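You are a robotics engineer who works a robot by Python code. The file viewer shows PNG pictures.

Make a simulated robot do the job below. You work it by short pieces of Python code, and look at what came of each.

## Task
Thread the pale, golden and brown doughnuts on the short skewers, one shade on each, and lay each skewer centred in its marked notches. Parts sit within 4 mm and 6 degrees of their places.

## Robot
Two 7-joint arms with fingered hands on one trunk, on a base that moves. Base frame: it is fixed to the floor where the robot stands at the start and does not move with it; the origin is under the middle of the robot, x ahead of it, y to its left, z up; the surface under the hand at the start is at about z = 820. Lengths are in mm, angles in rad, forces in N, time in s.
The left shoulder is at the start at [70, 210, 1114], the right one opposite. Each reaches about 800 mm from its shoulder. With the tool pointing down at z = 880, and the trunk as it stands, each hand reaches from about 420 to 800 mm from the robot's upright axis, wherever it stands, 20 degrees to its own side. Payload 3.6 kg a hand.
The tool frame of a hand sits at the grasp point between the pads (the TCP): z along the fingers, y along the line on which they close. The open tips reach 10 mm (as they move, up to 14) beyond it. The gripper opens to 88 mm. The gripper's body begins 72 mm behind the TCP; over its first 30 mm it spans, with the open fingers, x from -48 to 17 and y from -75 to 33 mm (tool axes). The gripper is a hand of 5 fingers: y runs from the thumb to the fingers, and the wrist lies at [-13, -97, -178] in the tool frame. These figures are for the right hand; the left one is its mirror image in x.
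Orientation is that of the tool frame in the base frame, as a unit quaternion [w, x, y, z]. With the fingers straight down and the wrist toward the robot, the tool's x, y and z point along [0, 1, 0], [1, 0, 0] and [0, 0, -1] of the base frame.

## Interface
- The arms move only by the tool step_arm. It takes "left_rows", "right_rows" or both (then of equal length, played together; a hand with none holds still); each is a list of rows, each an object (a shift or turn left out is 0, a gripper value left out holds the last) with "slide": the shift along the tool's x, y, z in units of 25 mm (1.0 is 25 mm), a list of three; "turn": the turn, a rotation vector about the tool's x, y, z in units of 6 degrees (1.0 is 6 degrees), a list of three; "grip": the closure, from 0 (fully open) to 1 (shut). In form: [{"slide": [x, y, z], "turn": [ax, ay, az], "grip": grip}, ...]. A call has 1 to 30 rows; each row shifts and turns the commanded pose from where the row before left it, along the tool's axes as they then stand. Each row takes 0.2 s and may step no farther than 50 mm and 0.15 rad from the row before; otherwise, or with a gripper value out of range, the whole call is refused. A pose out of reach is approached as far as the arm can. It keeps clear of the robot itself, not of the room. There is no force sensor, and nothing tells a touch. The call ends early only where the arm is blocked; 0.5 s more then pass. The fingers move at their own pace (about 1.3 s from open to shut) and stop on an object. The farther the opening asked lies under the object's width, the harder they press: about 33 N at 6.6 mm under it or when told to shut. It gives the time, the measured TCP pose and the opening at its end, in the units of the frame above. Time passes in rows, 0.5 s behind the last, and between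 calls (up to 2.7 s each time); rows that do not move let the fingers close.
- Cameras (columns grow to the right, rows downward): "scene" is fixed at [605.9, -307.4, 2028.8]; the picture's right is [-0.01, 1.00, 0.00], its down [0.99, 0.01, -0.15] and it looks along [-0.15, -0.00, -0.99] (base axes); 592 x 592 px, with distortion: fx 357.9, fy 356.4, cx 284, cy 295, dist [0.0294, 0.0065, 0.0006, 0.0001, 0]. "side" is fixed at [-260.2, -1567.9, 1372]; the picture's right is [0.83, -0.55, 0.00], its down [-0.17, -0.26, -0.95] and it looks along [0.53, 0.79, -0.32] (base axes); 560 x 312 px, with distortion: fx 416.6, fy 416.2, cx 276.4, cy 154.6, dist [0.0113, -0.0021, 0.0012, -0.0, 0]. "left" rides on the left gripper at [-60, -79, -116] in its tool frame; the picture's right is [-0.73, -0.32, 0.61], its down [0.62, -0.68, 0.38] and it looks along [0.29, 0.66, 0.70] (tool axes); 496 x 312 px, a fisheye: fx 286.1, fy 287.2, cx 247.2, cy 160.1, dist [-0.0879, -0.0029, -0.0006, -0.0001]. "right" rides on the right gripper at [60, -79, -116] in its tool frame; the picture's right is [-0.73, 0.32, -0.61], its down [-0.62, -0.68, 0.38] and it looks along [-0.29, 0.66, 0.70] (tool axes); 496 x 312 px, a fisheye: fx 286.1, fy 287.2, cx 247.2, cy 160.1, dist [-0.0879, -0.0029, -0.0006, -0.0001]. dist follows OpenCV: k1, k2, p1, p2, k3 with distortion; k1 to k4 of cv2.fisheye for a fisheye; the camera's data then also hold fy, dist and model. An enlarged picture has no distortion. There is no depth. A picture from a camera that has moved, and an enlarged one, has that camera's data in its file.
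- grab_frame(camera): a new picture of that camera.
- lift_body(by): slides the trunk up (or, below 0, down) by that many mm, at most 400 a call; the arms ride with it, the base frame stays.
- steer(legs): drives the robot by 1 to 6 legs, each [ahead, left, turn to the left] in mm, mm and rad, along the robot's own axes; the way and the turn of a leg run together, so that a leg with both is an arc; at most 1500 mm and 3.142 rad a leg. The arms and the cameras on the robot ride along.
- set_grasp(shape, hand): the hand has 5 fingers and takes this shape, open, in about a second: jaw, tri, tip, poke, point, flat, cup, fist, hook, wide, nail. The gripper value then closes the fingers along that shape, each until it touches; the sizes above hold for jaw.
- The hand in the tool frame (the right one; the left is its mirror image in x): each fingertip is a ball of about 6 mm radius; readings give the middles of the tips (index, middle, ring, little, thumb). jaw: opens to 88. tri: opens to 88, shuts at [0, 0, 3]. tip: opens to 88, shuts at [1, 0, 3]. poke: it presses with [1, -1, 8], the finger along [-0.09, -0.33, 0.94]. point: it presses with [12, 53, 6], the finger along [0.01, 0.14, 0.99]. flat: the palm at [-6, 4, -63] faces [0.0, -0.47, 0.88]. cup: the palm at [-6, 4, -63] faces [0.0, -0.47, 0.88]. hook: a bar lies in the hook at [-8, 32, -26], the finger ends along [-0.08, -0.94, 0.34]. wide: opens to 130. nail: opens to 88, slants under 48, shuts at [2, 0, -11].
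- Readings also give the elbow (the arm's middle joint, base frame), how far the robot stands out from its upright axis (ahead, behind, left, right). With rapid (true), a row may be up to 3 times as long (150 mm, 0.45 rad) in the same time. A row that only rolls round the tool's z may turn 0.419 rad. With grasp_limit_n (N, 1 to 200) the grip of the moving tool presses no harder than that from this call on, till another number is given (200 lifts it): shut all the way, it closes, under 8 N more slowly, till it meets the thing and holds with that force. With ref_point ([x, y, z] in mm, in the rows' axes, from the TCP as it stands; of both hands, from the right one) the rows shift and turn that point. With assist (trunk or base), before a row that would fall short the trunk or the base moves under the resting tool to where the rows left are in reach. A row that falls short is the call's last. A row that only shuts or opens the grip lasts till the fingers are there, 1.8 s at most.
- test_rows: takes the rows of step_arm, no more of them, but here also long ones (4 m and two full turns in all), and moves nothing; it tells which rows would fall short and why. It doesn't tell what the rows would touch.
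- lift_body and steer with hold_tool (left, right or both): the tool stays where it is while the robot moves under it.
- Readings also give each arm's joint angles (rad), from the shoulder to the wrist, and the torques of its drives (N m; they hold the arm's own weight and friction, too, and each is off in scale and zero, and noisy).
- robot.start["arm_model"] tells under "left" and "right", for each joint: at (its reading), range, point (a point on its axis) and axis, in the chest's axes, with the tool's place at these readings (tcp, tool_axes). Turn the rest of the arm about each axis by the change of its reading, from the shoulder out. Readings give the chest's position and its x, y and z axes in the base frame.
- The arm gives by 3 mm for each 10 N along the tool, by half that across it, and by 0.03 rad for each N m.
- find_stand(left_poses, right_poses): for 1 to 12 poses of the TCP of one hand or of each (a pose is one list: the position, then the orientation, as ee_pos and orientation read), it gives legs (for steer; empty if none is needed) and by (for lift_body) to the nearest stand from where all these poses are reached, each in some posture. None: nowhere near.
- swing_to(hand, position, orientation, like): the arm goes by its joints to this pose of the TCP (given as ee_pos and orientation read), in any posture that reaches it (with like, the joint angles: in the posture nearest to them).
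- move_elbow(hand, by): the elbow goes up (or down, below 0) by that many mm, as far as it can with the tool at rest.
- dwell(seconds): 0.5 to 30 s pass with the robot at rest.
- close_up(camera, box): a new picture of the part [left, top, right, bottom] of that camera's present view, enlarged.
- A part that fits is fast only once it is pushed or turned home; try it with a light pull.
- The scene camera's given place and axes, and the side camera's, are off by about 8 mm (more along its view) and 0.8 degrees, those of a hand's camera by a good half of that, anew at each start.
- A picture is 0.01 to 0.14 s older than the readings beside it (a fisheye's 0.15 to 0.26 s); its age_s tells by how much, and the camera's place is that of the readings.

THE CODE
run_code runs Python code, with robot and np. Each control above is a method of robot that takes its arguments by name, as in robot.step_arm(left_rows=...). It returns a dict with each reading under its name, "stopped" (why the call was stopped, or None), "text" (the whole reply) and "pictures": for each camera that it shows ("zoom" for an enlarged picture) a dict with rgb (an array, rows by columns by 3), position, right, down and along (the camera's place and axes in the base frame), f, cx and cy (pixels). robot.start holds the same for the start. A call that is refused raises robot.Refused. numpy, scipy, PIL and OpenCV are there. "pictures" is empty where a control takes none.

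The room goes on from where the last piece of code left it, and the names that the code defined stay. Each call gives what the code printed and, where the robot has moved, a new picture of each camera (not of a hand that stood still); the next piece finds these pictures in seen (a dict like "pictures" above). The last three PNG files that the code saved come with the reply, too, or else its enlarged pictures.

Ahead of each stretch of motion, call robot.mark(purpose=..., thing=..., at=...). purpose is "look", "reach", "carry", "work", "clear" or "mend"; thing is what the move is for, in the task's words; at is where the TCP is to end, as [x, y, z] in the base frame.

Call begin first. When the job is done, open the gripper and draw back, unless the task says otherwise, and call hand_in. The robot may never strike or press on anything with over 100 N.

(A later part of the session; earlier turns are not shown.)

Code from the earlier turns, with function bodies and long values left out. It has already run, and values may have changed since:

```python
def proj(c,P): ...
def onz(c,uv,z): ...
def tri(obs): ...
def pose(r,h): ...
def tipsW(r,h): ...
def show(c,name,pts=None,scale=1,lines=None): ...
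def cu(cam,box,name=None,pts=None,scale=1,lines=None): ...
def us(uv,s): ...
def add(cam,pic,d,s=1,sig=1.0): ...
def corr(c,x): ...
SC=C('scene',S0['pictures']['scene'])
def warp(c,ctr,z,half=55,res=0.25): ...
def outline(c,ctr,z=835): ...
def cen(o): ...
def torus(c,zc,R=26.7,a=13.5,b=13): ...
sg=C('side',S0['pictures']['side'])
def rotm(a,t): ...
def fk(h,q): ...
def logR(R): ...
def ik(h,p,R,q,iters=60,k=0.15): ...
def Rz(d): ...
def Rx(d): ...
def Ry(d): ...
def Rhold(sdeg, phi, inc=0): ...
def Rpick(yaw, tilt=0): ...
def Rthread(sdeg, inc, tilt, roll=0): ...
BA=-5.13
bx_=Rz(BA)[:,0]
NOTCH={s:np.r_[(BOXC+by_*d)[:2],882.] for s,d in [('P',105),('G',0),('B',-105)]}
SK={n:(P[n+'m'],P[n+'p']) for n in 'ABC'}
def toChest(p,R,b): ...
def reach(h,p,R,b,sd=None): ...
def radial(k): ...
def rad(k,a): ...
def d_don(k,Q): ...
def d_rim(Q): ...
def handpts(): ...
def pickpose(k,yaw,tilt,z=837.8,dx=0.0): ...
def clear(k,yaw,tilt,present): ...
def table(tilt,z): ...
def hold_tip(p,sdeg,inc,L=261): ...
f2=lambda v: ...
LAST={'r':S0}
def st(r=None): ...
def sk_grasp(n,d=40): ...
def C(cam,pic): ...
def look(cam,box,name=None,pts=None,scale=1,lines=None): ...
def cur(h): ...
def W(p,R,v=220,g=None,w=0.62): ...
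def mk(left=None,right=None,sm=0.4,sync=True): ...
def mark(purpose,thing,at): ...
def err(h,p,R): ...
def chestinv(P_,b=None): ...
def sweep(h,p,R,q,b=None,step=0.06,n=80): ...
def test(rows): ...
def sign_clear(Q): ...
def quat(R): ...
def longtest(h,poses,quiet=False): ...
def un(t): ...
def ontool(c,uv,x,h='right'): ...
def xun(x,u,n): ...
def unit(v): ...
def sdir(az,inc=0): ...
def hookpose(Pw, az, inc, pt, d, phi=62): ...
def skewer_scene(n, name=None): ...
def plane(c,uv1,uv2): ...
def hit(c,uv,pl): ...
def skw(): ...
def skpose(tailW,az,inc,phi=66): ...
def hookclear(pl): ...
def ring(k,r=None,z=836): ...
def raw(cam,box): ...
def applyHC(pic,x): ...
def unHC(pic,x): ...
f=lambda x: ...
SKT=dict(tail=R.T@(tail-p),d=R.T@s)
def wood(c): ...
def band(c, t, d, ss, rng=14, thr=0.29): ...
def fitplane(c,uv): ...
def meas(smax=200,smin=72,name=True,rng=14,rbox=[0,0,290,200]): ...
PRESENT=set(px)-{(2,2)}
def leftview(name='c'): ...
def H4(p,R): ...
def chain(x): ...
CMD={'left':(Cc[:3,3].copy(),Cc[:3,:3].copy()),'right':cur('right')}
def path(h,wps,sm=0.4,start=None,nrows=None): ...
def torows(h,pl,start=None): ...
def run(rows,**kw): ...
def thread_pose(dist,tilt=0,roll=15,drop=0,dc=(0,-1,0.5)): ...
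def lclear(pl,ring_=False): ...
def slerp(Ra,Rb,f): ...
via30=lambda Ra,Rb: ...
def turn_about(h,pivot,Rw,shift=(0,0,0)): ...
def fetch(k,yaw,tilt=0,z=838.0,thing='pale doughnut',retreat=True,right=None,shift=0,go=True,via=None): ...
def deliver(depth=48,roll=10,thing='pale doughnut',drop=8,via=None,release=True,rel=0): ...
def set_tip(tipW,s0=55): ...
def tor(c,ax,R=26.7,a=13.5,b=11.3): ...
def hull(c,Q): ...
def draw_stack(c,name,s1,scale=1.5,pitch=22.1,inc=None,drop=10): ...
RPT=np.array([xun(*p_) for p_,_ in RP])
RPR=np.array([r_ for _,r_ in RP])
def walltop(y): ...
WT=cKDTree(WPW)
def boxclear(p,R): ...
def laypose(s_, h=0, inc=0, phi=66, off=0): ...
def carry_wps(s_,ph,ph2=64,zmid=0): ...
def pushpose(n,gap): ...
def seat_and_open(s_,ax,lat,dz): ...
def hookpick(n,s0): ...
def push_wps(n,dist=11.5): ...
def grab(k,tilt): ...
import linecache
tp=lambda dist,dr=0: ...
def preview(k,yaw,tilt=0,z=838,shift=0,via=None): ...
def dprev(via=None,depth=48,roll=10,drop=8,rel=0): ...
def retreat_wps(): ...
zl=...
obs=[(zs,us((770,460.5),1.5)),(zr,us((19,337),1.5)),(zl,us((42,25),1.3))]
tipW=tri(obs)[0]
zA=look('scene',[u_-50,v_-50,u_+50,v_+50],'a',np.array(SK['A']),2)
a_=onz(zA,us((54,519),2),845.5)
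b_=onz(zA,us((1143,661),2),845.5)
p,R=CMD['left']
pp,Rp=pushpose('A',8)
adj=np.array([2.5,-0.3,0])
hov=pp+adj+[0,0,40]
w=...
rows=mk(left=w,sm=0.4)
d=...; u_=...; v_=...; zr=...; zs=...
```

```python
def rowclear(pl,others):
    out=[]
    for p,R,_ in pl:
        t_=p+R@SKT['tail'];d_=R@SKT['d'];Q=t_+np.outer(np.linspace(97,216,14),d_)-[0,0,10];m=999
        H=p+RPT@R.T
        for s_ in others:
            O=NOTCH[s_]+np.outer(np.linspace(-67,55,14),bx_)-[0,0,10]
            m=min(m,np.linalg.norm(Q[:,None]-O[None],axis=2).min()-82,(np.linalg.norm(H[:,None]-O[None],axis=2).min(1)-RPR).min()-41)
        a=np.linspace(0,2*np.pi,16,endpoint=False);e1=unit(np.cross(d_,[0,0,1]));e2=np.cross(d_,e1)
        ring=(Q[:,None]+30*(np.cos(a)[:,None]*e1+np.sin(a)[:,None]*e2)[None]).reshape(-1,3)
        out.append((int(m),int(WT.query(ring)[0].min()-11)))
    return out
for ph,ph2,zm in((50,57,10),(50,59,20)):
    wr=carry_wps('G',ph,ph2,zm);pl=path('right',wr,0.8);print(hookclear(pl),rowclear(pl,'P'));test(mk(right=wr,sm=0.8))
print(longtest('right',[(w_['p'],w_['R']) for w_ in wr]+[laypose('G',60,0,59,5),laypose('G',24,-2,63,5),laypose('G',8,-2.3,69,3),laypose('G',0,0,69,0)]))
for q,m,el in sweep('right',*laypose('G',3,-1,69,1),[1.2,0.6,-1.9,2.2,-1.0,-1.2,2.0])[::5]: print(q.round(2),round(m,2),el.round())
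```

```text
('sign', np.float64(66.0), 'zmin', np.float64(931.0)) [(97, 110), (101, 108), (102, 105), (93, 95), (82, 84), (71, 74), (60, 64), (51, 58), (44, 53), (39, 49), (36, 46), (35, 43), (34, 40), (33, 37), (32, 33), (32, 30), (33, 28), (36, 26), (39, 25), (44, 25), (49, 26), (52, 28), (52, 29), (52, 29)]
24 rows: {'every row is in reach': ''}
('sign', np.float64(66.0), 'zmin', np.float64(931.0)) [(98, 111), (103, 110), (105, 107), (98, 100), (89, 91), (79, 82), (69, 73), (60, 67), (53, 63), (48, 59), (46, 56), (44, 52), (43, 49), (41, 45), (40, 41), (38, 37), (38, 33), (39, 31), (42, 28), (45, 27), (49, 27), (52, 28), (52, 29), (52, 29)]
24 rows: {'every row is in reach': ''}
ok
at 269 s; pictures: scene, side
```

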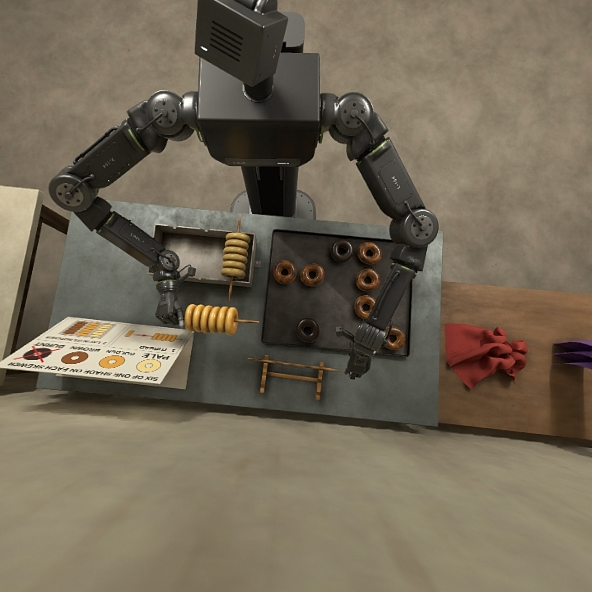

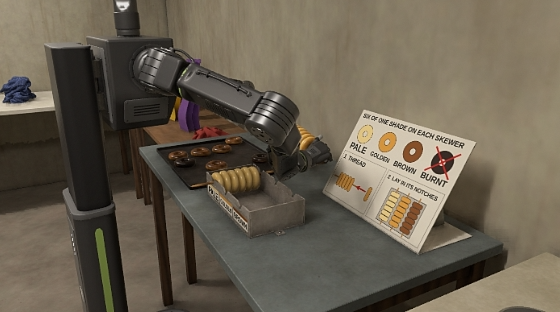

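```python
wr=carry_wps('G',50,58,15)
rows=mk(right=wr,sm=0.8)
if test(rows):
    mark('carry','golden skewer',laypose('G',3,0,70)[0])
    r=run(rows,grasp_limit_n=200);err('right',wr[-1]['p'],wr[-1]['R']);print(np.array([un(t_) for t_ in r['right_fingertips']]).round(1).tolist(),r['right_elbow'])
    t,d,tip=skw();PTS=np.array([t+d*s_ for s_ in(70,80,150,221,231,301)])
    u_,v_=proj(SC,t+150*d);zs=look('scene',[u_-58,v_-58,u_+58,v_+58],'a',PTS,1.5)
    zr=look('right',[0,0,330,230],'b',PTS,1.5)
    u_,v_=proj(sg,t+170*d);zb=look('side',[u_-55,v_-25,u_+55,v_+40],'c',PTS,2)
    print((proj(zs,tip)+.5)*1.5,(proj(zr,tip)+.5)*1.5,(proj(zb,tip)+.5)*2)
```

```text
24 rows: {'every row is in reach': ''}
t 276.3 stopped None
  left [637.2, -96.6, 890.9] [-0.066, 0.745, 0.661, -0.058] open 88.0 q [1.175, 0.698, -1.41, 1.152, 1.141, -0.923, 0.419]
  right [393.2, -556.7, 924.8] [-0.188, 0.03, 0.938, 0.291] open 0.0 q [0.531, 0.981, -0.871, 1.496, -0.733, 1.304, 1.765]
  right error [-1.  -0.4  2.3] [-0.04 -0.21  0.03]
[[6.9, -1.0, 9.2], [-7.8, -3.7, 8.0], [-22.7, -7.5, 4.2], [-36.9, -4.5, 5.4], [39.6, 45.0, 5.5]] [179.8, -815.4, 1088.6]
[487.423  81.503] [ 23.752 329.268] [146.764 291.538]
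at 276 s; pictures: scene, right, side, a.png, b.png, c.png
```

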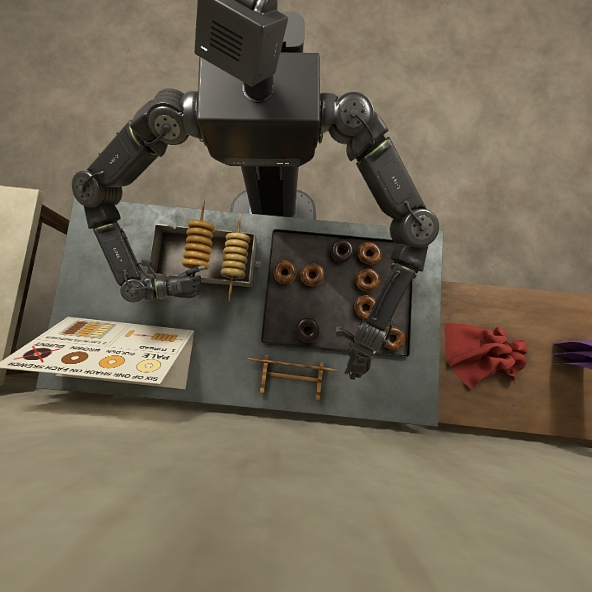

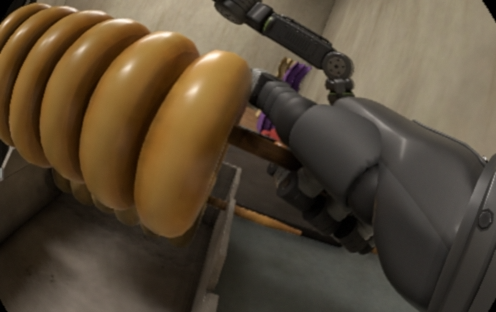

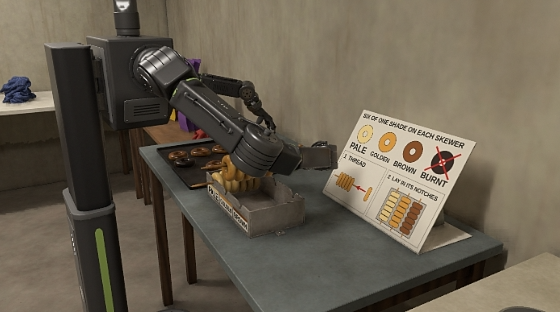

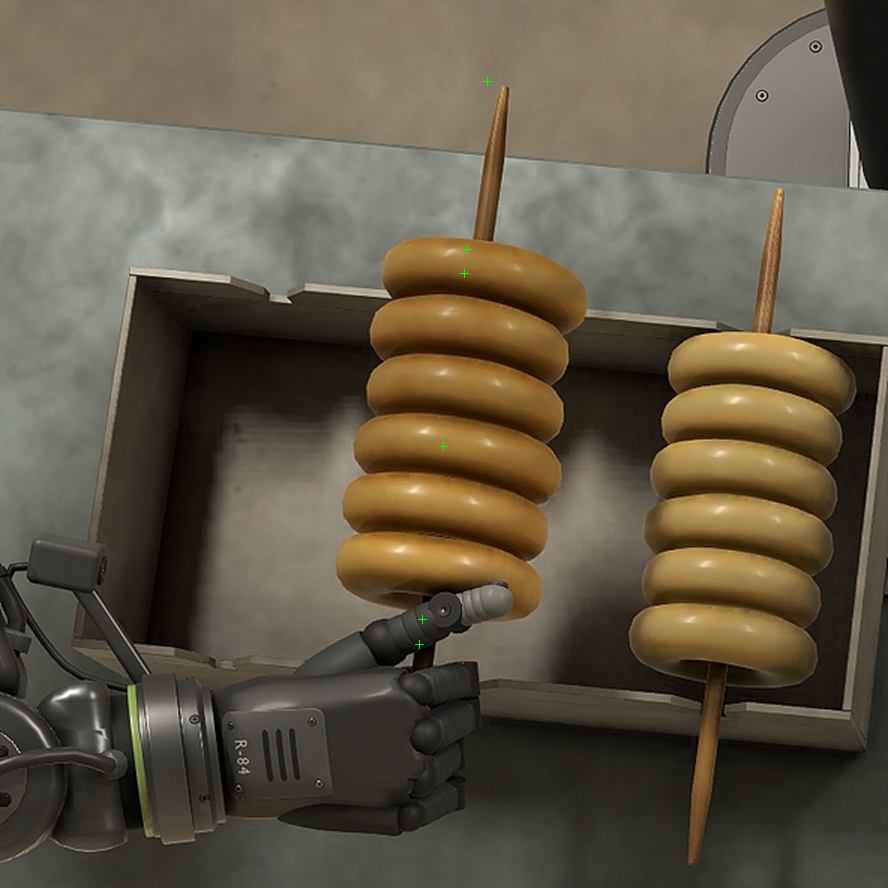

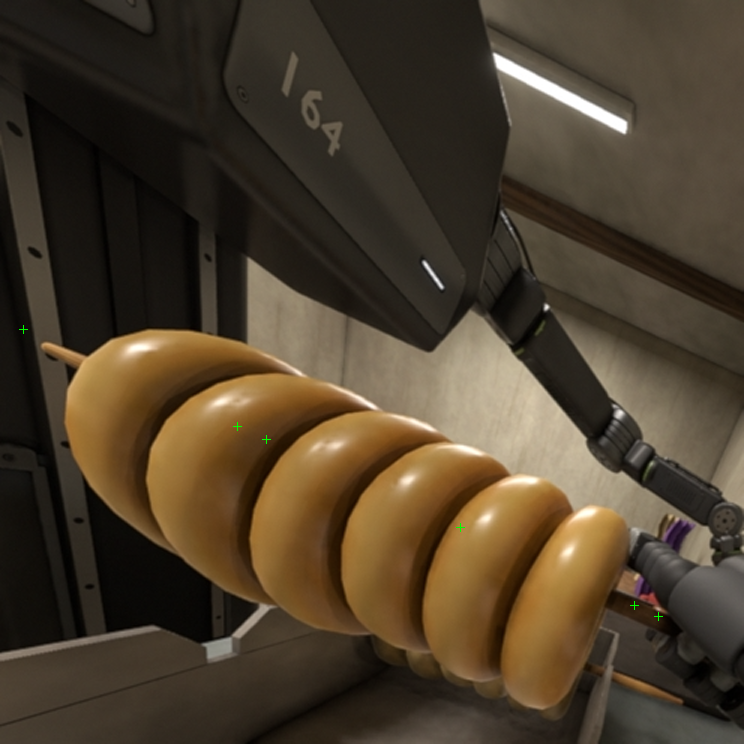

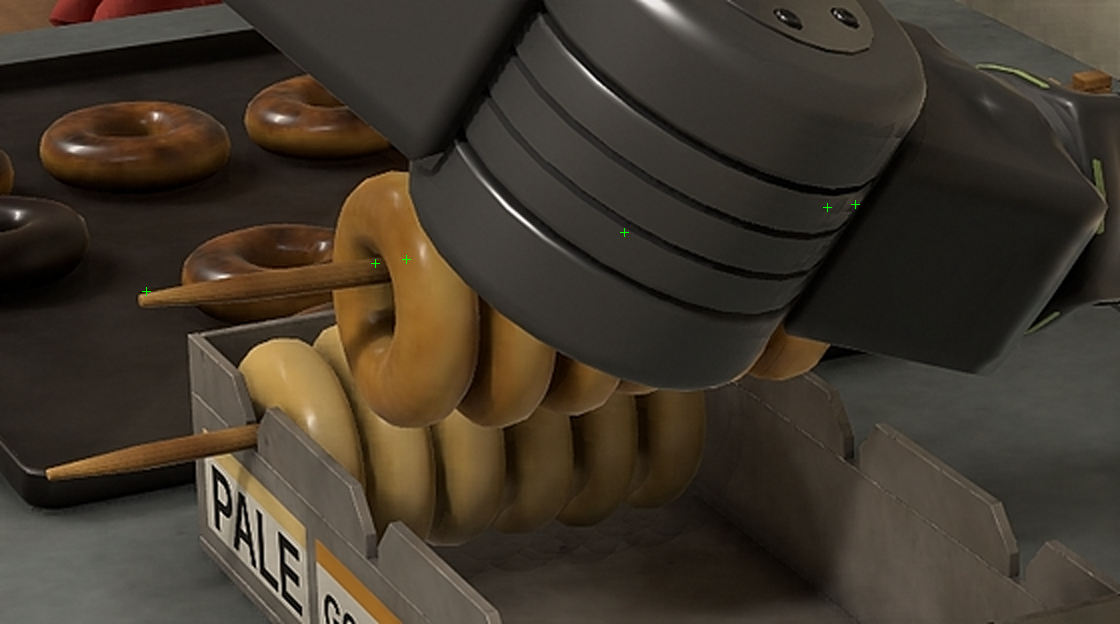

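```python
obs=[(zs,us((505,87),1.5)),(zb,us((139.5,299.5),2)),(zr,us((42,346),1.5))]
print(tri(obs[:2]),tri(obs));X=tri(obs[:2])[0];set_tip(X)
t,d,tip=skw();print('box frame tail',(t-NOTCH['G'])@Rz(BA),'tip',(tip-NOTCH['G'])@Rz(BA))
draw_stack(zs,'a',97.5,pitch=23.6,inc=0);draw_stack(zr,'b',97.5,pitch=23.6,inc=0);draw_stack(zb,'c',97.5,scale=2,pitch=23.6,inc=0)
w=[W(*laypose('G',60,0,60,5),v=70,w=0.25),W(*laypose('G',24,-2,63,5),v=55,w=0.25),W(*laypose('G',8,-2.3,69,3),v=25,w=0.2)]
print([boxclear(p_,R_) for p_,R_,_ in path('right',w)],rowclear(path('right',w),'P'));test(mk(right=w,sm=0.5))
for q,m,el in sweep('right',*laypose('G',3,-1,69,1),LAST['r']['right_joint angles'])[::5]: print(q.round(2),round(m,2),el.round())
```

```text
(array([ 158.25 , -551.838,  972.959]), [0.1, 0.1]) (array([ 157.5  , -553.207,  973.503]), [1.7, 0.1, 1.7])
tip [ 158.3 -551.8  973. ] az/inc 173.4 1.7 tail [-43.2   0.4  -5.5] dir [0.926 0.129 0.355]
box frame tail [151.352  -1.909  82.003] tip [-149.418    5.732   90.959]
[(47.2, 9), (38.9, 9), (27.7, 8), (17.5, 8), (8.6, 8), (3.4, 8), (3.0, 8), (2.7, 8), (2.0, 8), (1.8, 8), (1.4, 8)] [(49, 23), (43, 15), (37, 10), (32, 9), (28, 9), (25, 9), (24, 8), (23, 8), (23, 7), (23, 6), (23, 6)]
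12 rows: {'every row is in reach': ''}
[ 1.47  0.76 -2.53  1.36  0.19  1.    1.05] 0.03 [ 299. -776. 1198.]
[ 1.39  0.83 -2.35  1.36  0.01  0.99  1.16] 0.21 [ 283. -789. 1184.]
[ 1.29  0.89 -2.16  1.36 -0.15  1.    1.27] 0.4 [ 268. -799. 1169.]
[ 1.17  0.93 -1.96  1.36 -0.31  1.02  1.37] 0.39 [ 254. -805. 1154.]
[ 1.04  0.95 -1.76  1.36 -0.46  1.05  1.46] 0.36 [ 240. -809. 1138.]
[ 0.9   0.96 -1.55  1.36 -0.59  1.09  1.54] 0.32 [ 227. -810. 1121.]
[ 0.74  0.94 -1.29  1.36 -0.75  1.16  1.63] 0.26 [ 212. -808. 1100.]
[ 0.61  0.91 -1.07  1.36 -0.88  1.22  1.69] 0.19 [ 200. -802. 1082.]
[ 0.49  0.86 -0.86  1.36 -1.02  1.3   1.75] 0.11 [ 188. -793. 1062.]
[ 0.39  0.78 -0.66  1.36 -1.16  1.39  1.8 ] 0.02 [ 177. -780. 1040.]
at 276 s; pictures: scene, side, a.png, b.png, c.png
```

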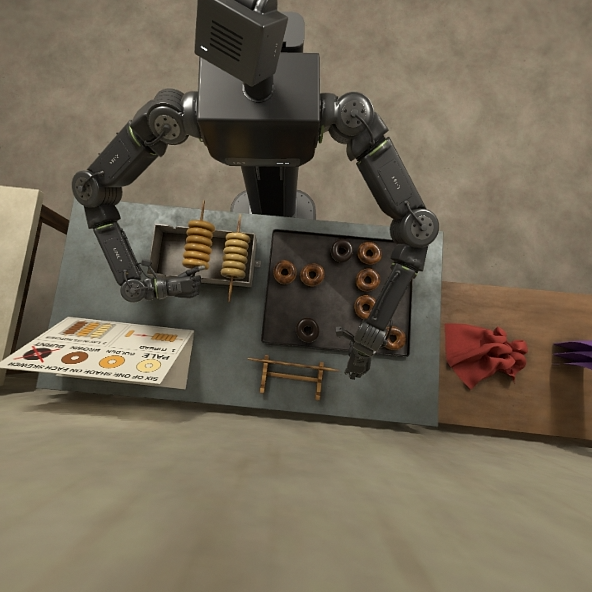

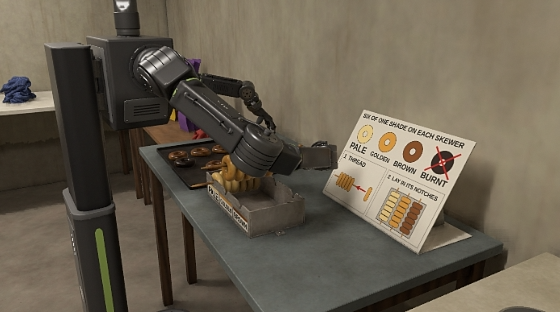

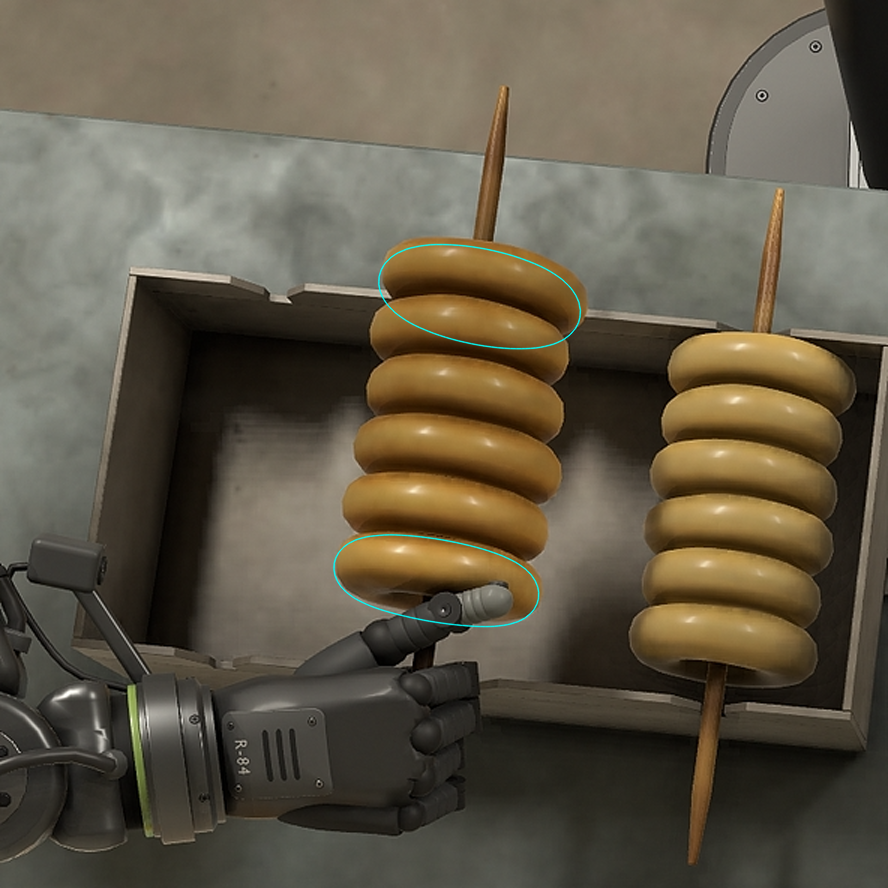

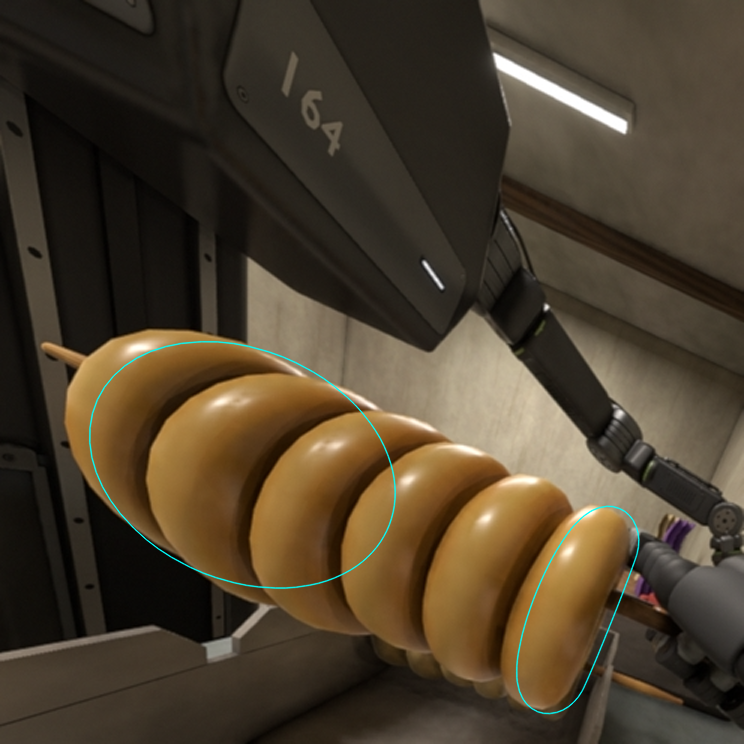

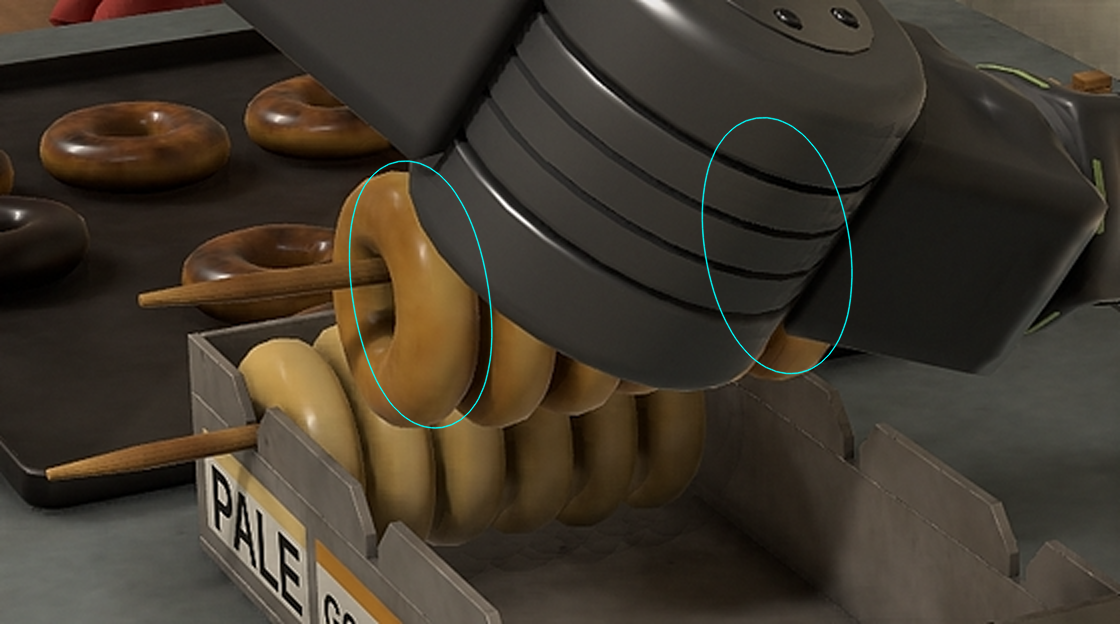

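```python
w=[W(*laypose('G',62,0,60,7.5),v=70,w=0.25),W(*laypose('G',24,-2,63,7),v=55,w=0.25),W(*laypose('G',8,-2.1,69,4),v=25,w=0.2)]
rows=mk(right=w,sm=0.5)
if test(rows):
    r=run(rows,grasp_limit_n=200);err('right',w[-1]['p'],w[-1]['R']);print(np.array([un(t_) for t_ in r['right_fingertips']]).round(1).tolist(),r['right_elbow'])
    t,d,tip=skw();PTS=np.array([t+d*s_ for s_ in(0,70,231,301)])
    u_,v_=proj(SC,t+150*d);zs=look('scene',[u_-55,v_-55,u_+55,v_+55],'a',PTS,1.5)
    zr=look('right',[0,0,400,312],'b',PTS,1.5)
    u_,v_=proj(sg,t+240*d);zb=look('side',[u_-30,v_-20,u_+35,v_+20],'c',PTS,2)
    print((proj(zs,tip)+.5)*1.5,(proj(zb,tip)+.5)*2)
```

```text
12 rows: {'every row is in reach': ''}
t 279.0 stopped None
  left [637.3, -96.5, 890.8] [-0.066, 0.745, 0.661, -0.058] open 88.0 q [1.176, 0.7, -1.408, 1.154, 1.141, -0.923, 0.419]
  right [398.6, -565.2, 844.9] [-0.162, 0.029, 0.967, 0.195] open 0.0 q [0.599, 0.918, -1.04, 1.368, -0.901, 1.227, 1.684]
  right error [ 0.8  0.1 -0.6] [ 0.04 -0.48  0.05]
[[6.9, -1.0, 9.2], [-7.8, -3.7, 8.0], [-22.7, -7.5, 4.2], [-36.9, -4.5, 5.4], [39.6, 45.0, 5.5]] [195.6, -801.0, 1082.7]
[494.859  94.655] [210.547 387.678]
at 279 s; pictures: scene, right, side, a.png, b.png, c.png
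```

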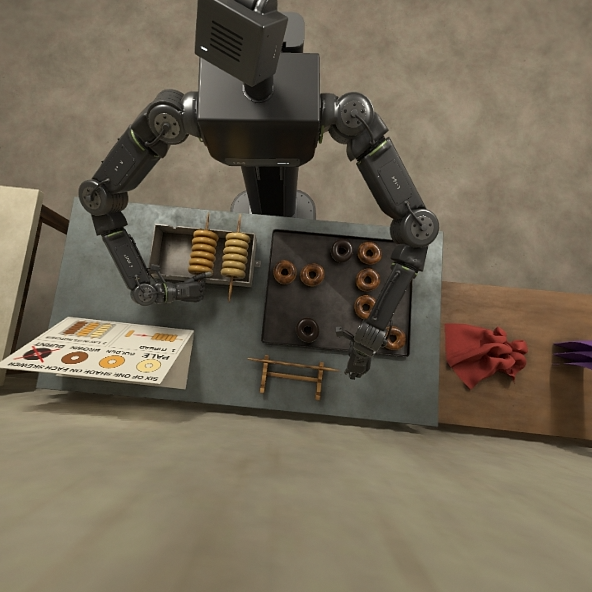

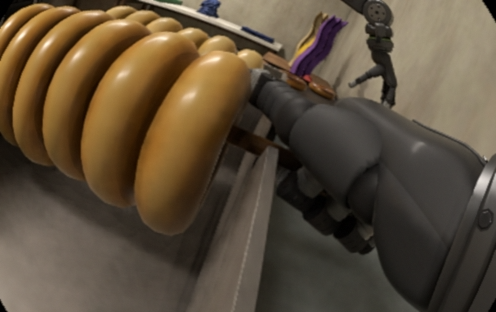

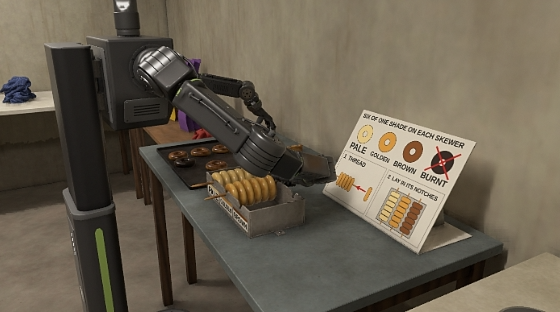

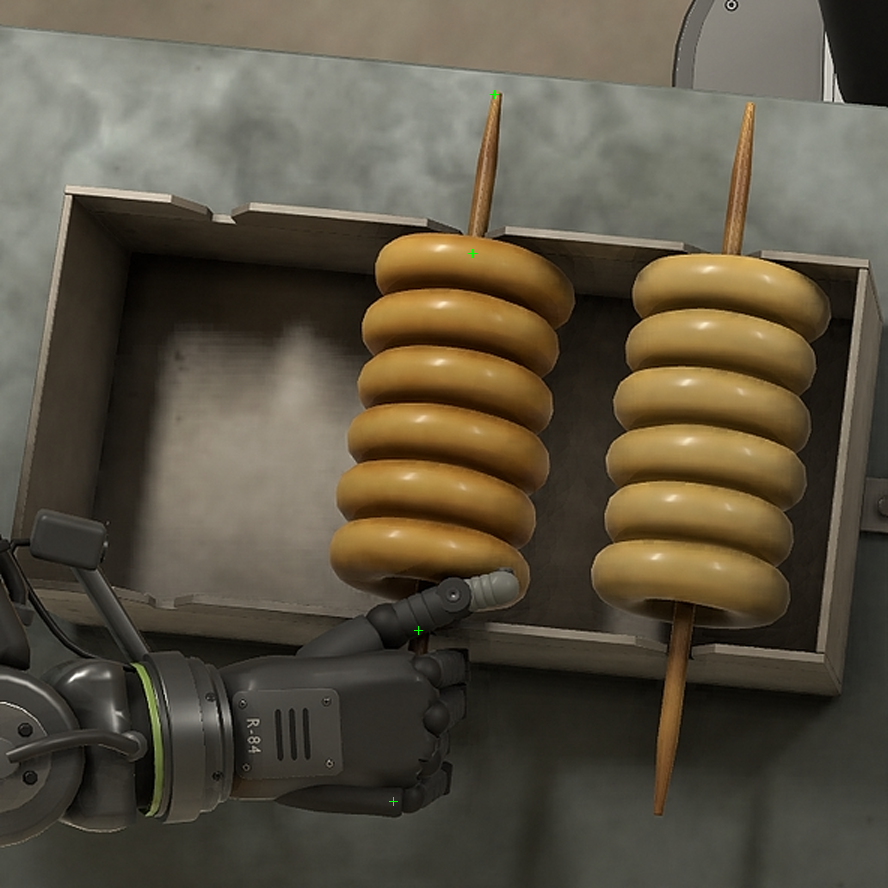

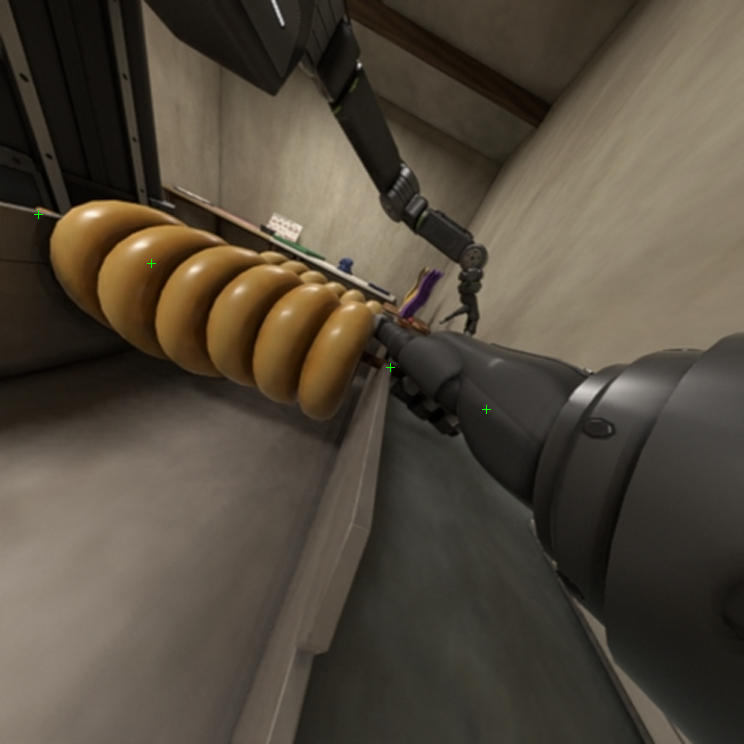

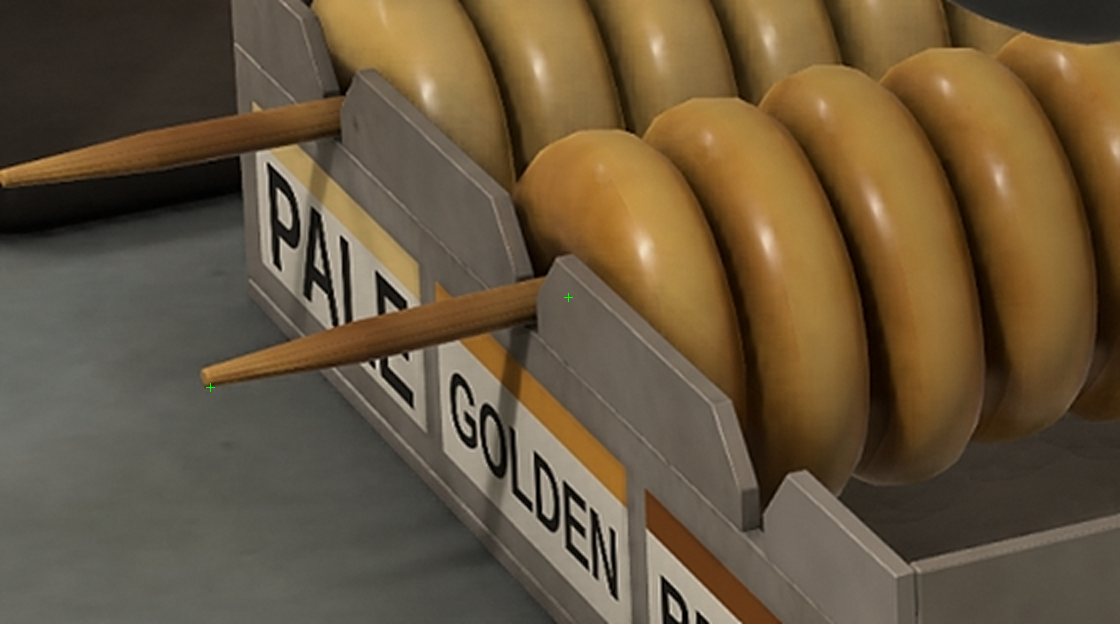

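```python
X,e=tri([(zs,us((498.5,93.5),1.5)),(zb,us((204.5,377),2))]);print(X,e);set_tip(X)
t,d,tip=skw();print('box frame tail',(t-NOTCH['G'])@Rz(BA),'tip',(tip-NOTCH['G'])@Rz(BA),'far wall',(t+68*d-NOTCH['G'])@Rz(BA),'near wall',(t+233*d-NOTCH['G'])@Rz(BA))
p,R=CMD['right'];pm,Rm=cur('right');print('cmd-meas',p-pm)
Xp=onz(zs,us((751,102),1.5),882);Xp2=onz(zs,us((659,815),1.5),882);print('pale',(Xp-NOTCH['P'])@Rz(BA),(Xp2-NOTCH['P'])@Rz(BA))
u_,v_=proj(SC,t+60*d);look('scene',[u_-25,v_-25,u_+25,v_+25],'a',None,1.5)
look('right',[200,90,340,230],'b',None,1.5)
u_,v_=proj(SC,t+235*d);look('scene',[u_-25,v_-25,u_+25,v_+25],'c',None,1.5)
```

```text
[ 161.295 -555.951  880.137] [0.1, 0.1]
tip [ 161.3 -556.   880.1] az/inc 174.4 -2.3 tail [-43.2  -0.   -5.2] dir [0.927 0.137 0.349]
box frame tail [154.734  -0.35   10.168] tip [-146.017    1.907   -1.863] far wall [86.79  0.16  7.45] near wall [-78.073   1.397   0.855]
cmd-meas [-0.488 -0.035  0.366]
pale [-151.631    2.307    0.   ] [149.138  -0.841   0.   ]
at 279 s; pictures: a.png, b.png, c.png
```

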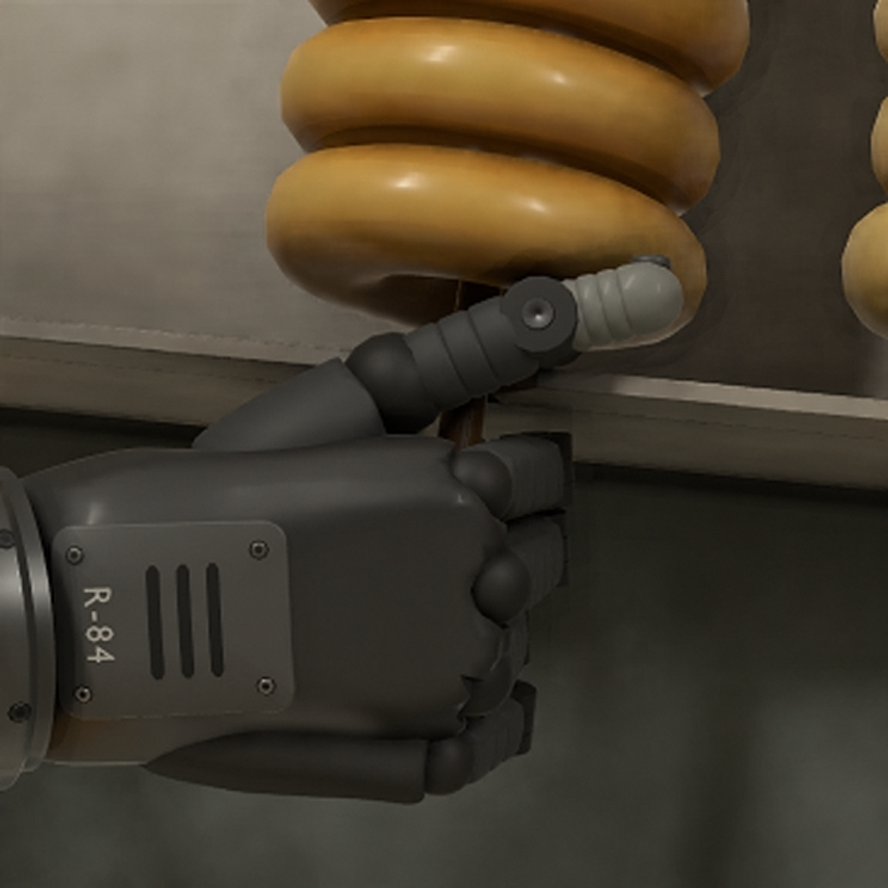

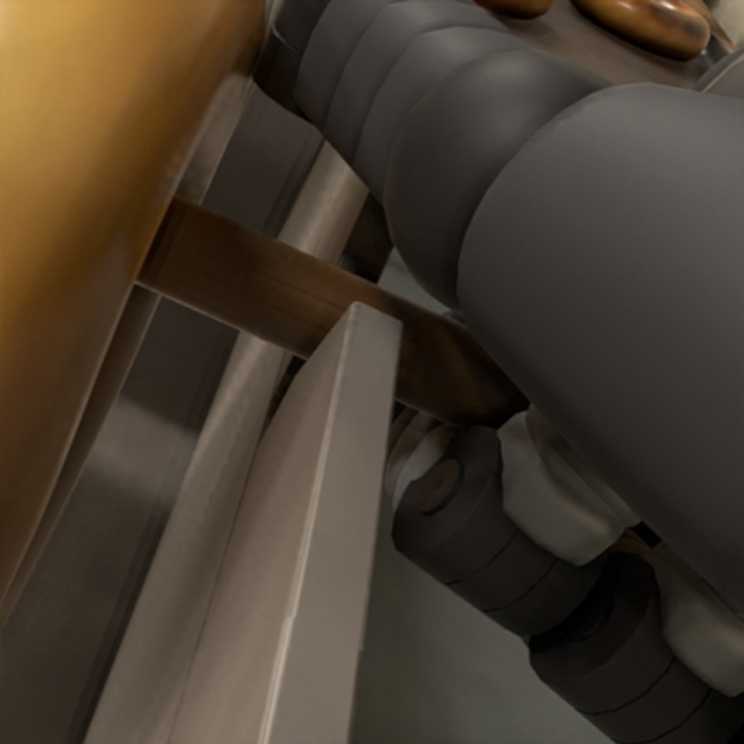

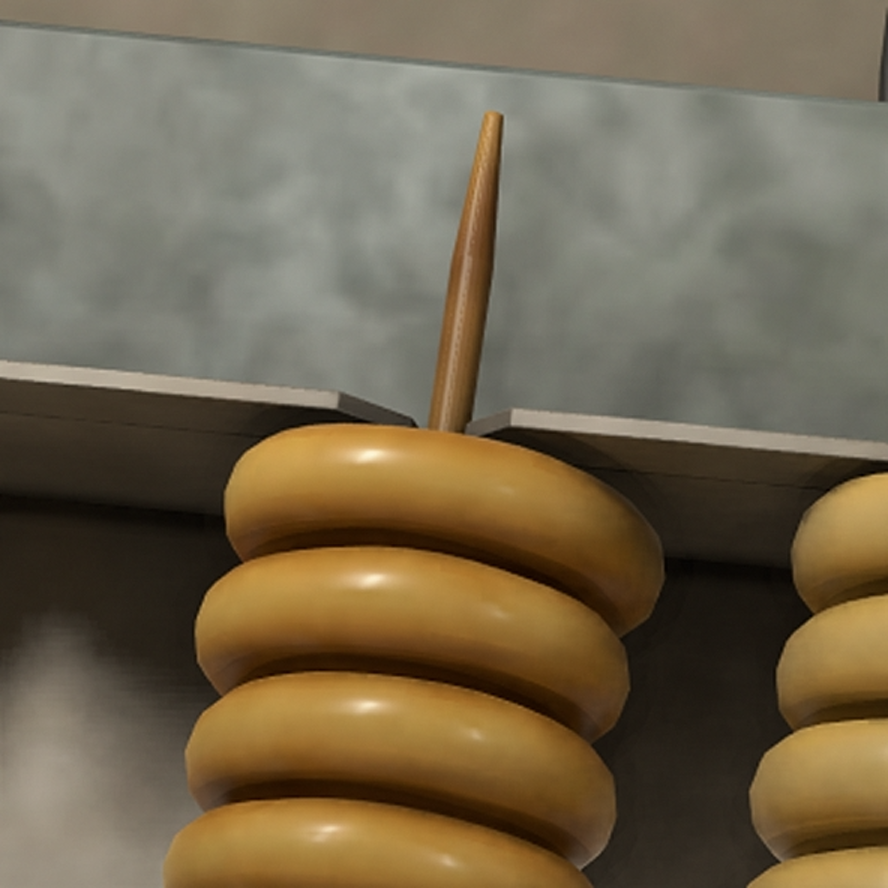

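```python
rows,pe=seat_and_open('G',2.9,0.2,5.8)
if test(rows):
    mark('carry','golden skewer',pe)
    r=run(rows,grasp_limit_n=200);print(np.array([un(t_) for t_ in r['right_fingertips']]).round(1).tolist())
    PTS=np.array([NOTCH[c_]+bx_*s_ for s_ in(-150.5,150.5) for c_ in 'PG'])
    u_,v_=proj(SC,NOTCH['G']);zs=look('scene',[u_-55,v_-55,u_+55,v_+55],'a',PTS,1.5)
    look('right',[170,70,370,270],'b',PTS,1.5)
    u_,v_=proj(sg,NOTCH['G']-90*bx_);zb=look('side',[u_-30,v_-20,u_+35,v_+20],'c',PTS,2)
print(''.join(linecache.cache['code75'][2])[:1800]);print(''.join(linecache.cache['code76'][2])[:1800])
```

```text
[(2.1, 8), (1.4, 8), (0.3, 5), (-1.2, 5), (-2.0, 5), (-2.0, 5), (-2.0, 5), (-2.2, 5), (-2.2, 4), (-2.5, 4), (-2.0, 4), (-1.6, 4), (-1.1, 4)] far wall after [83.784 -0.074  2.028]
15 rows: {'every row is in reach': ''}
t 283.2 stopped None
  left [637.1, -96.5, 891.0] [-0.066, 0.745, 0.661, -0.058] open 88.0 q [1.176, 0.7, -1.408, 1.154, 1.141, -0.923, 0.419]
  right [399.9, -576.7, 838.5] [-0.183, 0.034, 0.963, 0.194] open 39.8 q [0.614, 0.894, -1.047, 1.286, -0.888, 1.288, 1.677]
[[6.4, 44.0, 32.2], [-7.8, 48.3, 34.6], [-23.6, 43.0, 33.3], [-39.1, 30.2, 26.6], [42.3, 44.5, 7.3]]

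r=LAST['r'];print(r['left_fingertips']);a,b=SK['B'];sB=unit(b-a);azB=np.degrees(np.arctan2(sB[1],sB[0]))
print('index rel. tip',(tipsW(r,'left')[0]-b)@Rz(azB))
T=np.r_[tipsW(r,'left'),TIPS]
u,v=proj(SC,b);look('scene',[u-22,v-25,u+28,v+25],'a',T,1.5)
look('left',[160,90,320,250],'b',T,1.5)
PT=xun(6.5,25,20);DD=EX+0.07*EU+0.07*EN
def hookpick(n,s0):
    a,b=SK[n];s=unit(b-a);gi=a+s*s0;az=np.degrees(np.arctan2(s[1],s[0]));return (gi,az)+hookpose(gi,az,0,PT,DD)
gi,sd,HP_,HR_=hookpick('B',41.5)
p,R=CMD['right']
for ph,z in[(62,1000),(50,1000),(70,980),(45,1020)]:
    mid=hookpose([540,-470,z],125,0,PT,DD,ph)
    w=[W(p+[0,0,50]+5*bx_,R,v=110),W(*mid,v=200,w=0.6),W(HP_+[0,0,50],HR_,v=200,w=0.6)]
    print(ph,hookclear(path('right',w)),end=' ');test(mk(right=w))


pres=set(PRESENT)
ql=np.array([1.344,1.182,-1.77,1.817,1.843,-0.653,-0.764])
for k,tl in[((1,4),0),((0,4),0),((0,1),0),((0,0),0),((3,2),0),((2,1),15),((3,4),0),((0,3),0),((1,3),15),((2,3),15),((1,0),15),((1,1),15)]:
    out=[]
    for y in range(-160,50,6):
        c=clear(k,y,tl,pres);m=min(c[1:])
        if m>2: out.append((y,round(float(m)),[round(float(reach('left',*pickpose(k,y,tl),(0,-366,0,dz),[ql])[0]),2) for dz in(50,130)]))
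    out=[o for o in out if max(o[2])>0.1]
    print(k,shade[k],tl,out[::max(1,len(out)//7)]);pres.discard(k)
at 283 s; pictures: scene, right, side, a.png, b.png, c.png
```

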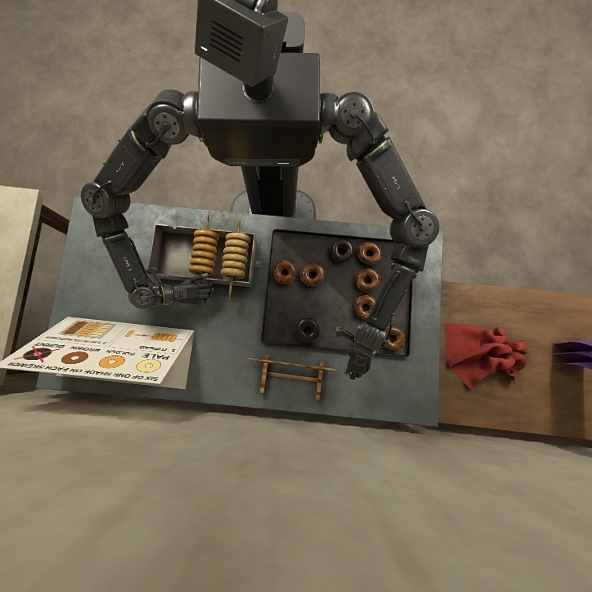

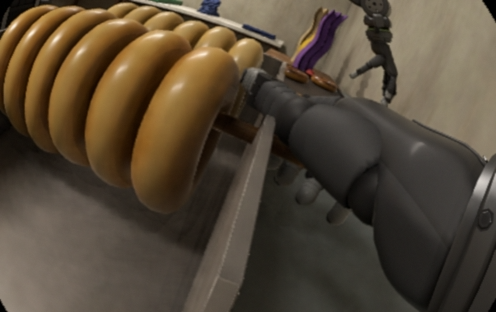

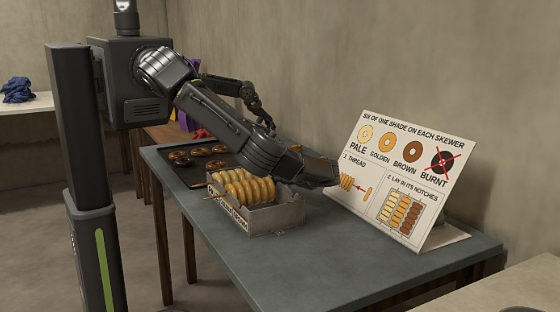

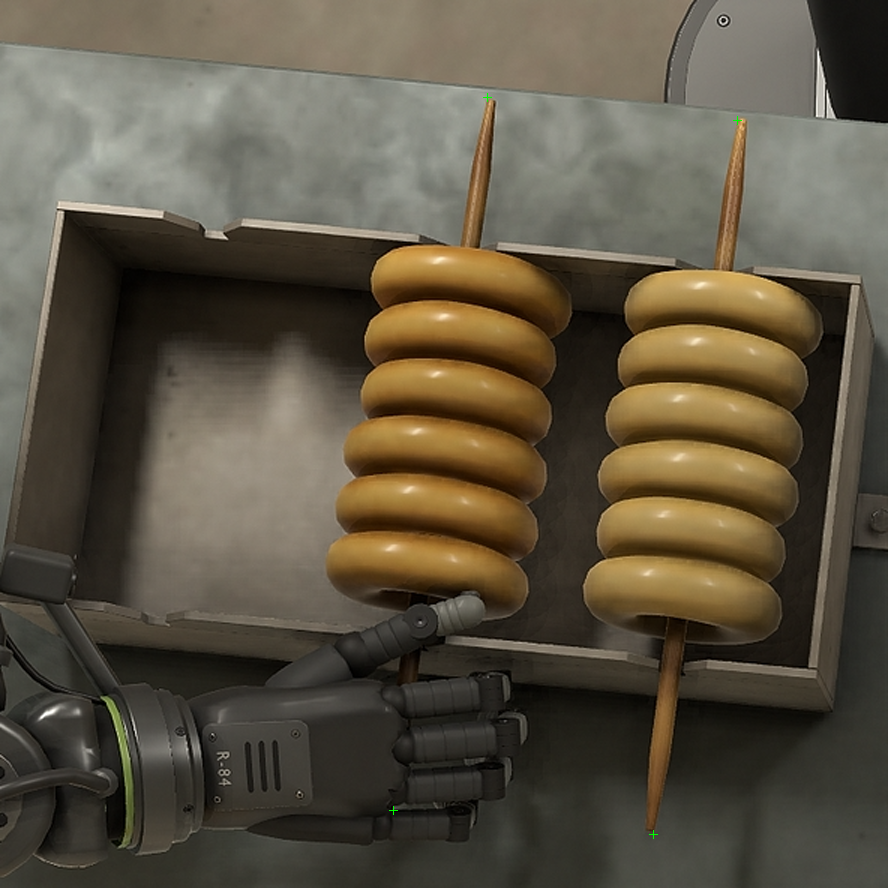

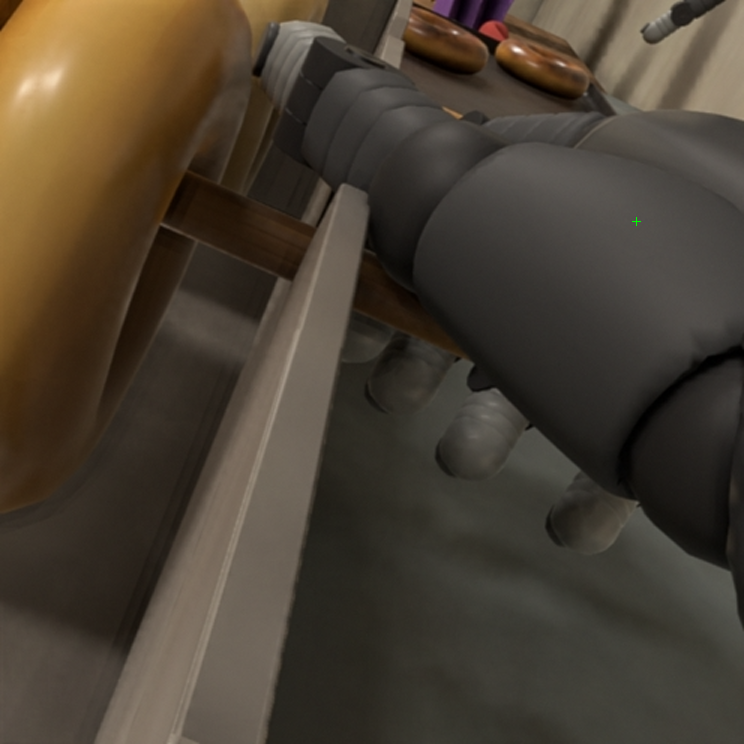

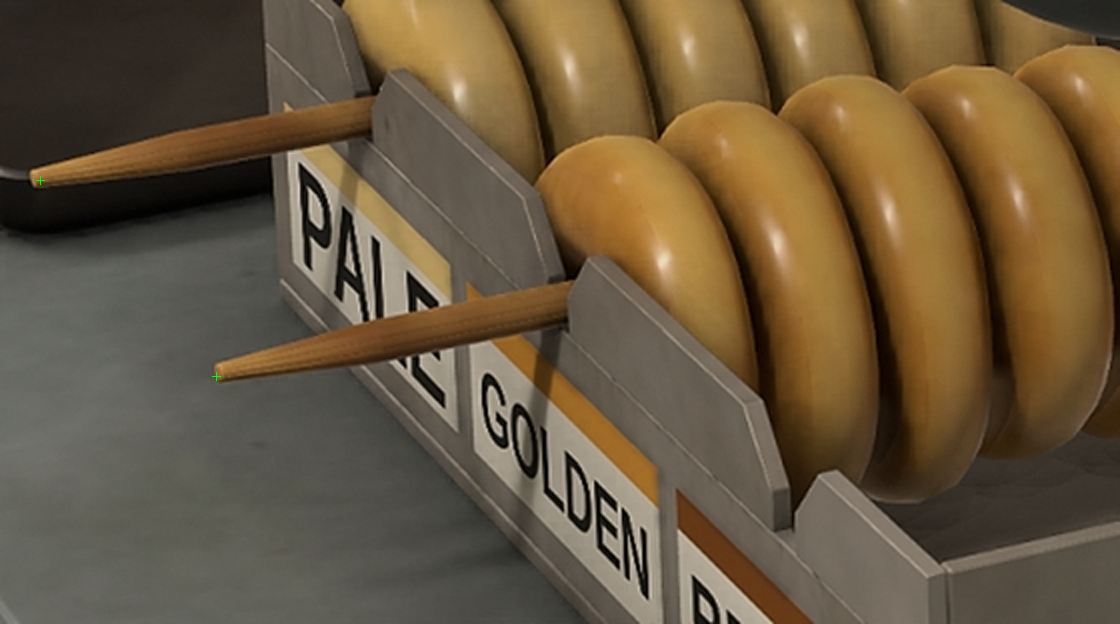

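```python
qn=np.array(LAST['r']['right_joint angles']);SKT_G=dict(SKT)
for yb in(-361,):
  for zt in(50,80,130):
    b=(0,yb,0,zt);print('stand',b)
    for h,inc,phi,off in[(82,3,58,2),(60,0,60,7),(24,-2,63,7),(8,-2.1,69,4),(1,0,69,0)]:
        L=sweep('right',*laypose('B',h,inc,phi,off),[0.9,0.96,-1.55,1.36,-0.59,1.09,1.54],b)
        if L:
            q,m,el=max(L,key=lambda x:x[1]);print('  lay',h,round(m,2),q.round(2),el.round(),len(L))
        else: print('  lay',h,'none')
print([ (h,boxclear(*laypose('B',h,inc,phi,off))) for h,inc,phi,off in[(24,-2,63,7),(8,-2.1,69,4),(2,0,69,1)]])
ql=np.array(LAST['r']['left_joint angles'])
for y in range(-130,60,6):
    c=clear((3,4),y,0,PRESENT)
    if min(c[1:])>0: print(y,np.round(c,1),[round(float(reach('left',*pickpose((3,4),y,0),(0,-361,0,dz),[ql])[0]),2) for dz in(20,50,80,130)])
```

```text
stand (0, -361, 0, 50)
  lay 82 none
  lay 60 none
  lay 24 none
  lay 8 0.15 [ 1.63  1.11 -2.4   1.38 -0.17  1.27  1.26] [ 224. -837. 1153.] 27
  lay 1 0.13 [ 1.61  1.09 -2.42  1.36 -0.15  1.28  1.26] [ 228. -834. 1150.] 26
stand (0, -361, 0, 80)
  lay 82 none
  lay 60 none
  lay 24 none
  lay 8 0.15 [ 1.54  1.05 -2.4   1.3  -0.11  1.26  1.18] [ 238. -827. 1168.] 28
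  lay 1 0.14 [ 1.52  1.03 -2.42  1.28 -0.09  1.28  1.17] [ 242. -824. 1164.] 26
stand (0, -361, 0, 130)
  lay 82 none
  lay 60 none
  lay 24 none
  lay 8 0.13 [ 1.38  0.93 -2.41  1.13 -0.    1.28  1.05] [ 259. -806. 1186.] 27
  lay 1 0.11 [ 1.34  0.92 -2.39  1.1  -0.01  1.3   1.07] [ 260. -803. 1178.] 24
[(24, (5.2, 8)), (8, (2.4, 8)), (2, (-2.1, 5))]
-130 [ 2.  36.7  5.9] [-1.75, -1.76, -1.45, -1.25]
-124 [ 1.8 37.5  3.1] [-1.66, -1.22, -1.33, -1.16]
-118 [ 1.7 39.2  0.9] [-1.52, -1.32, -1.28, -1.05]
-70 [ 2.6 72.   1.7] [0.06, 0.06, 0.02, -0.17]
-64 [ 3.  77.1  0.7] [0.14, 0.16, 0.16, -0.07]
26 [ 3.3 39.3  1. ] [0.41, 0.47, 0.52, 0.61]
at 283 s; pictures: none, as the robot has not moved
```

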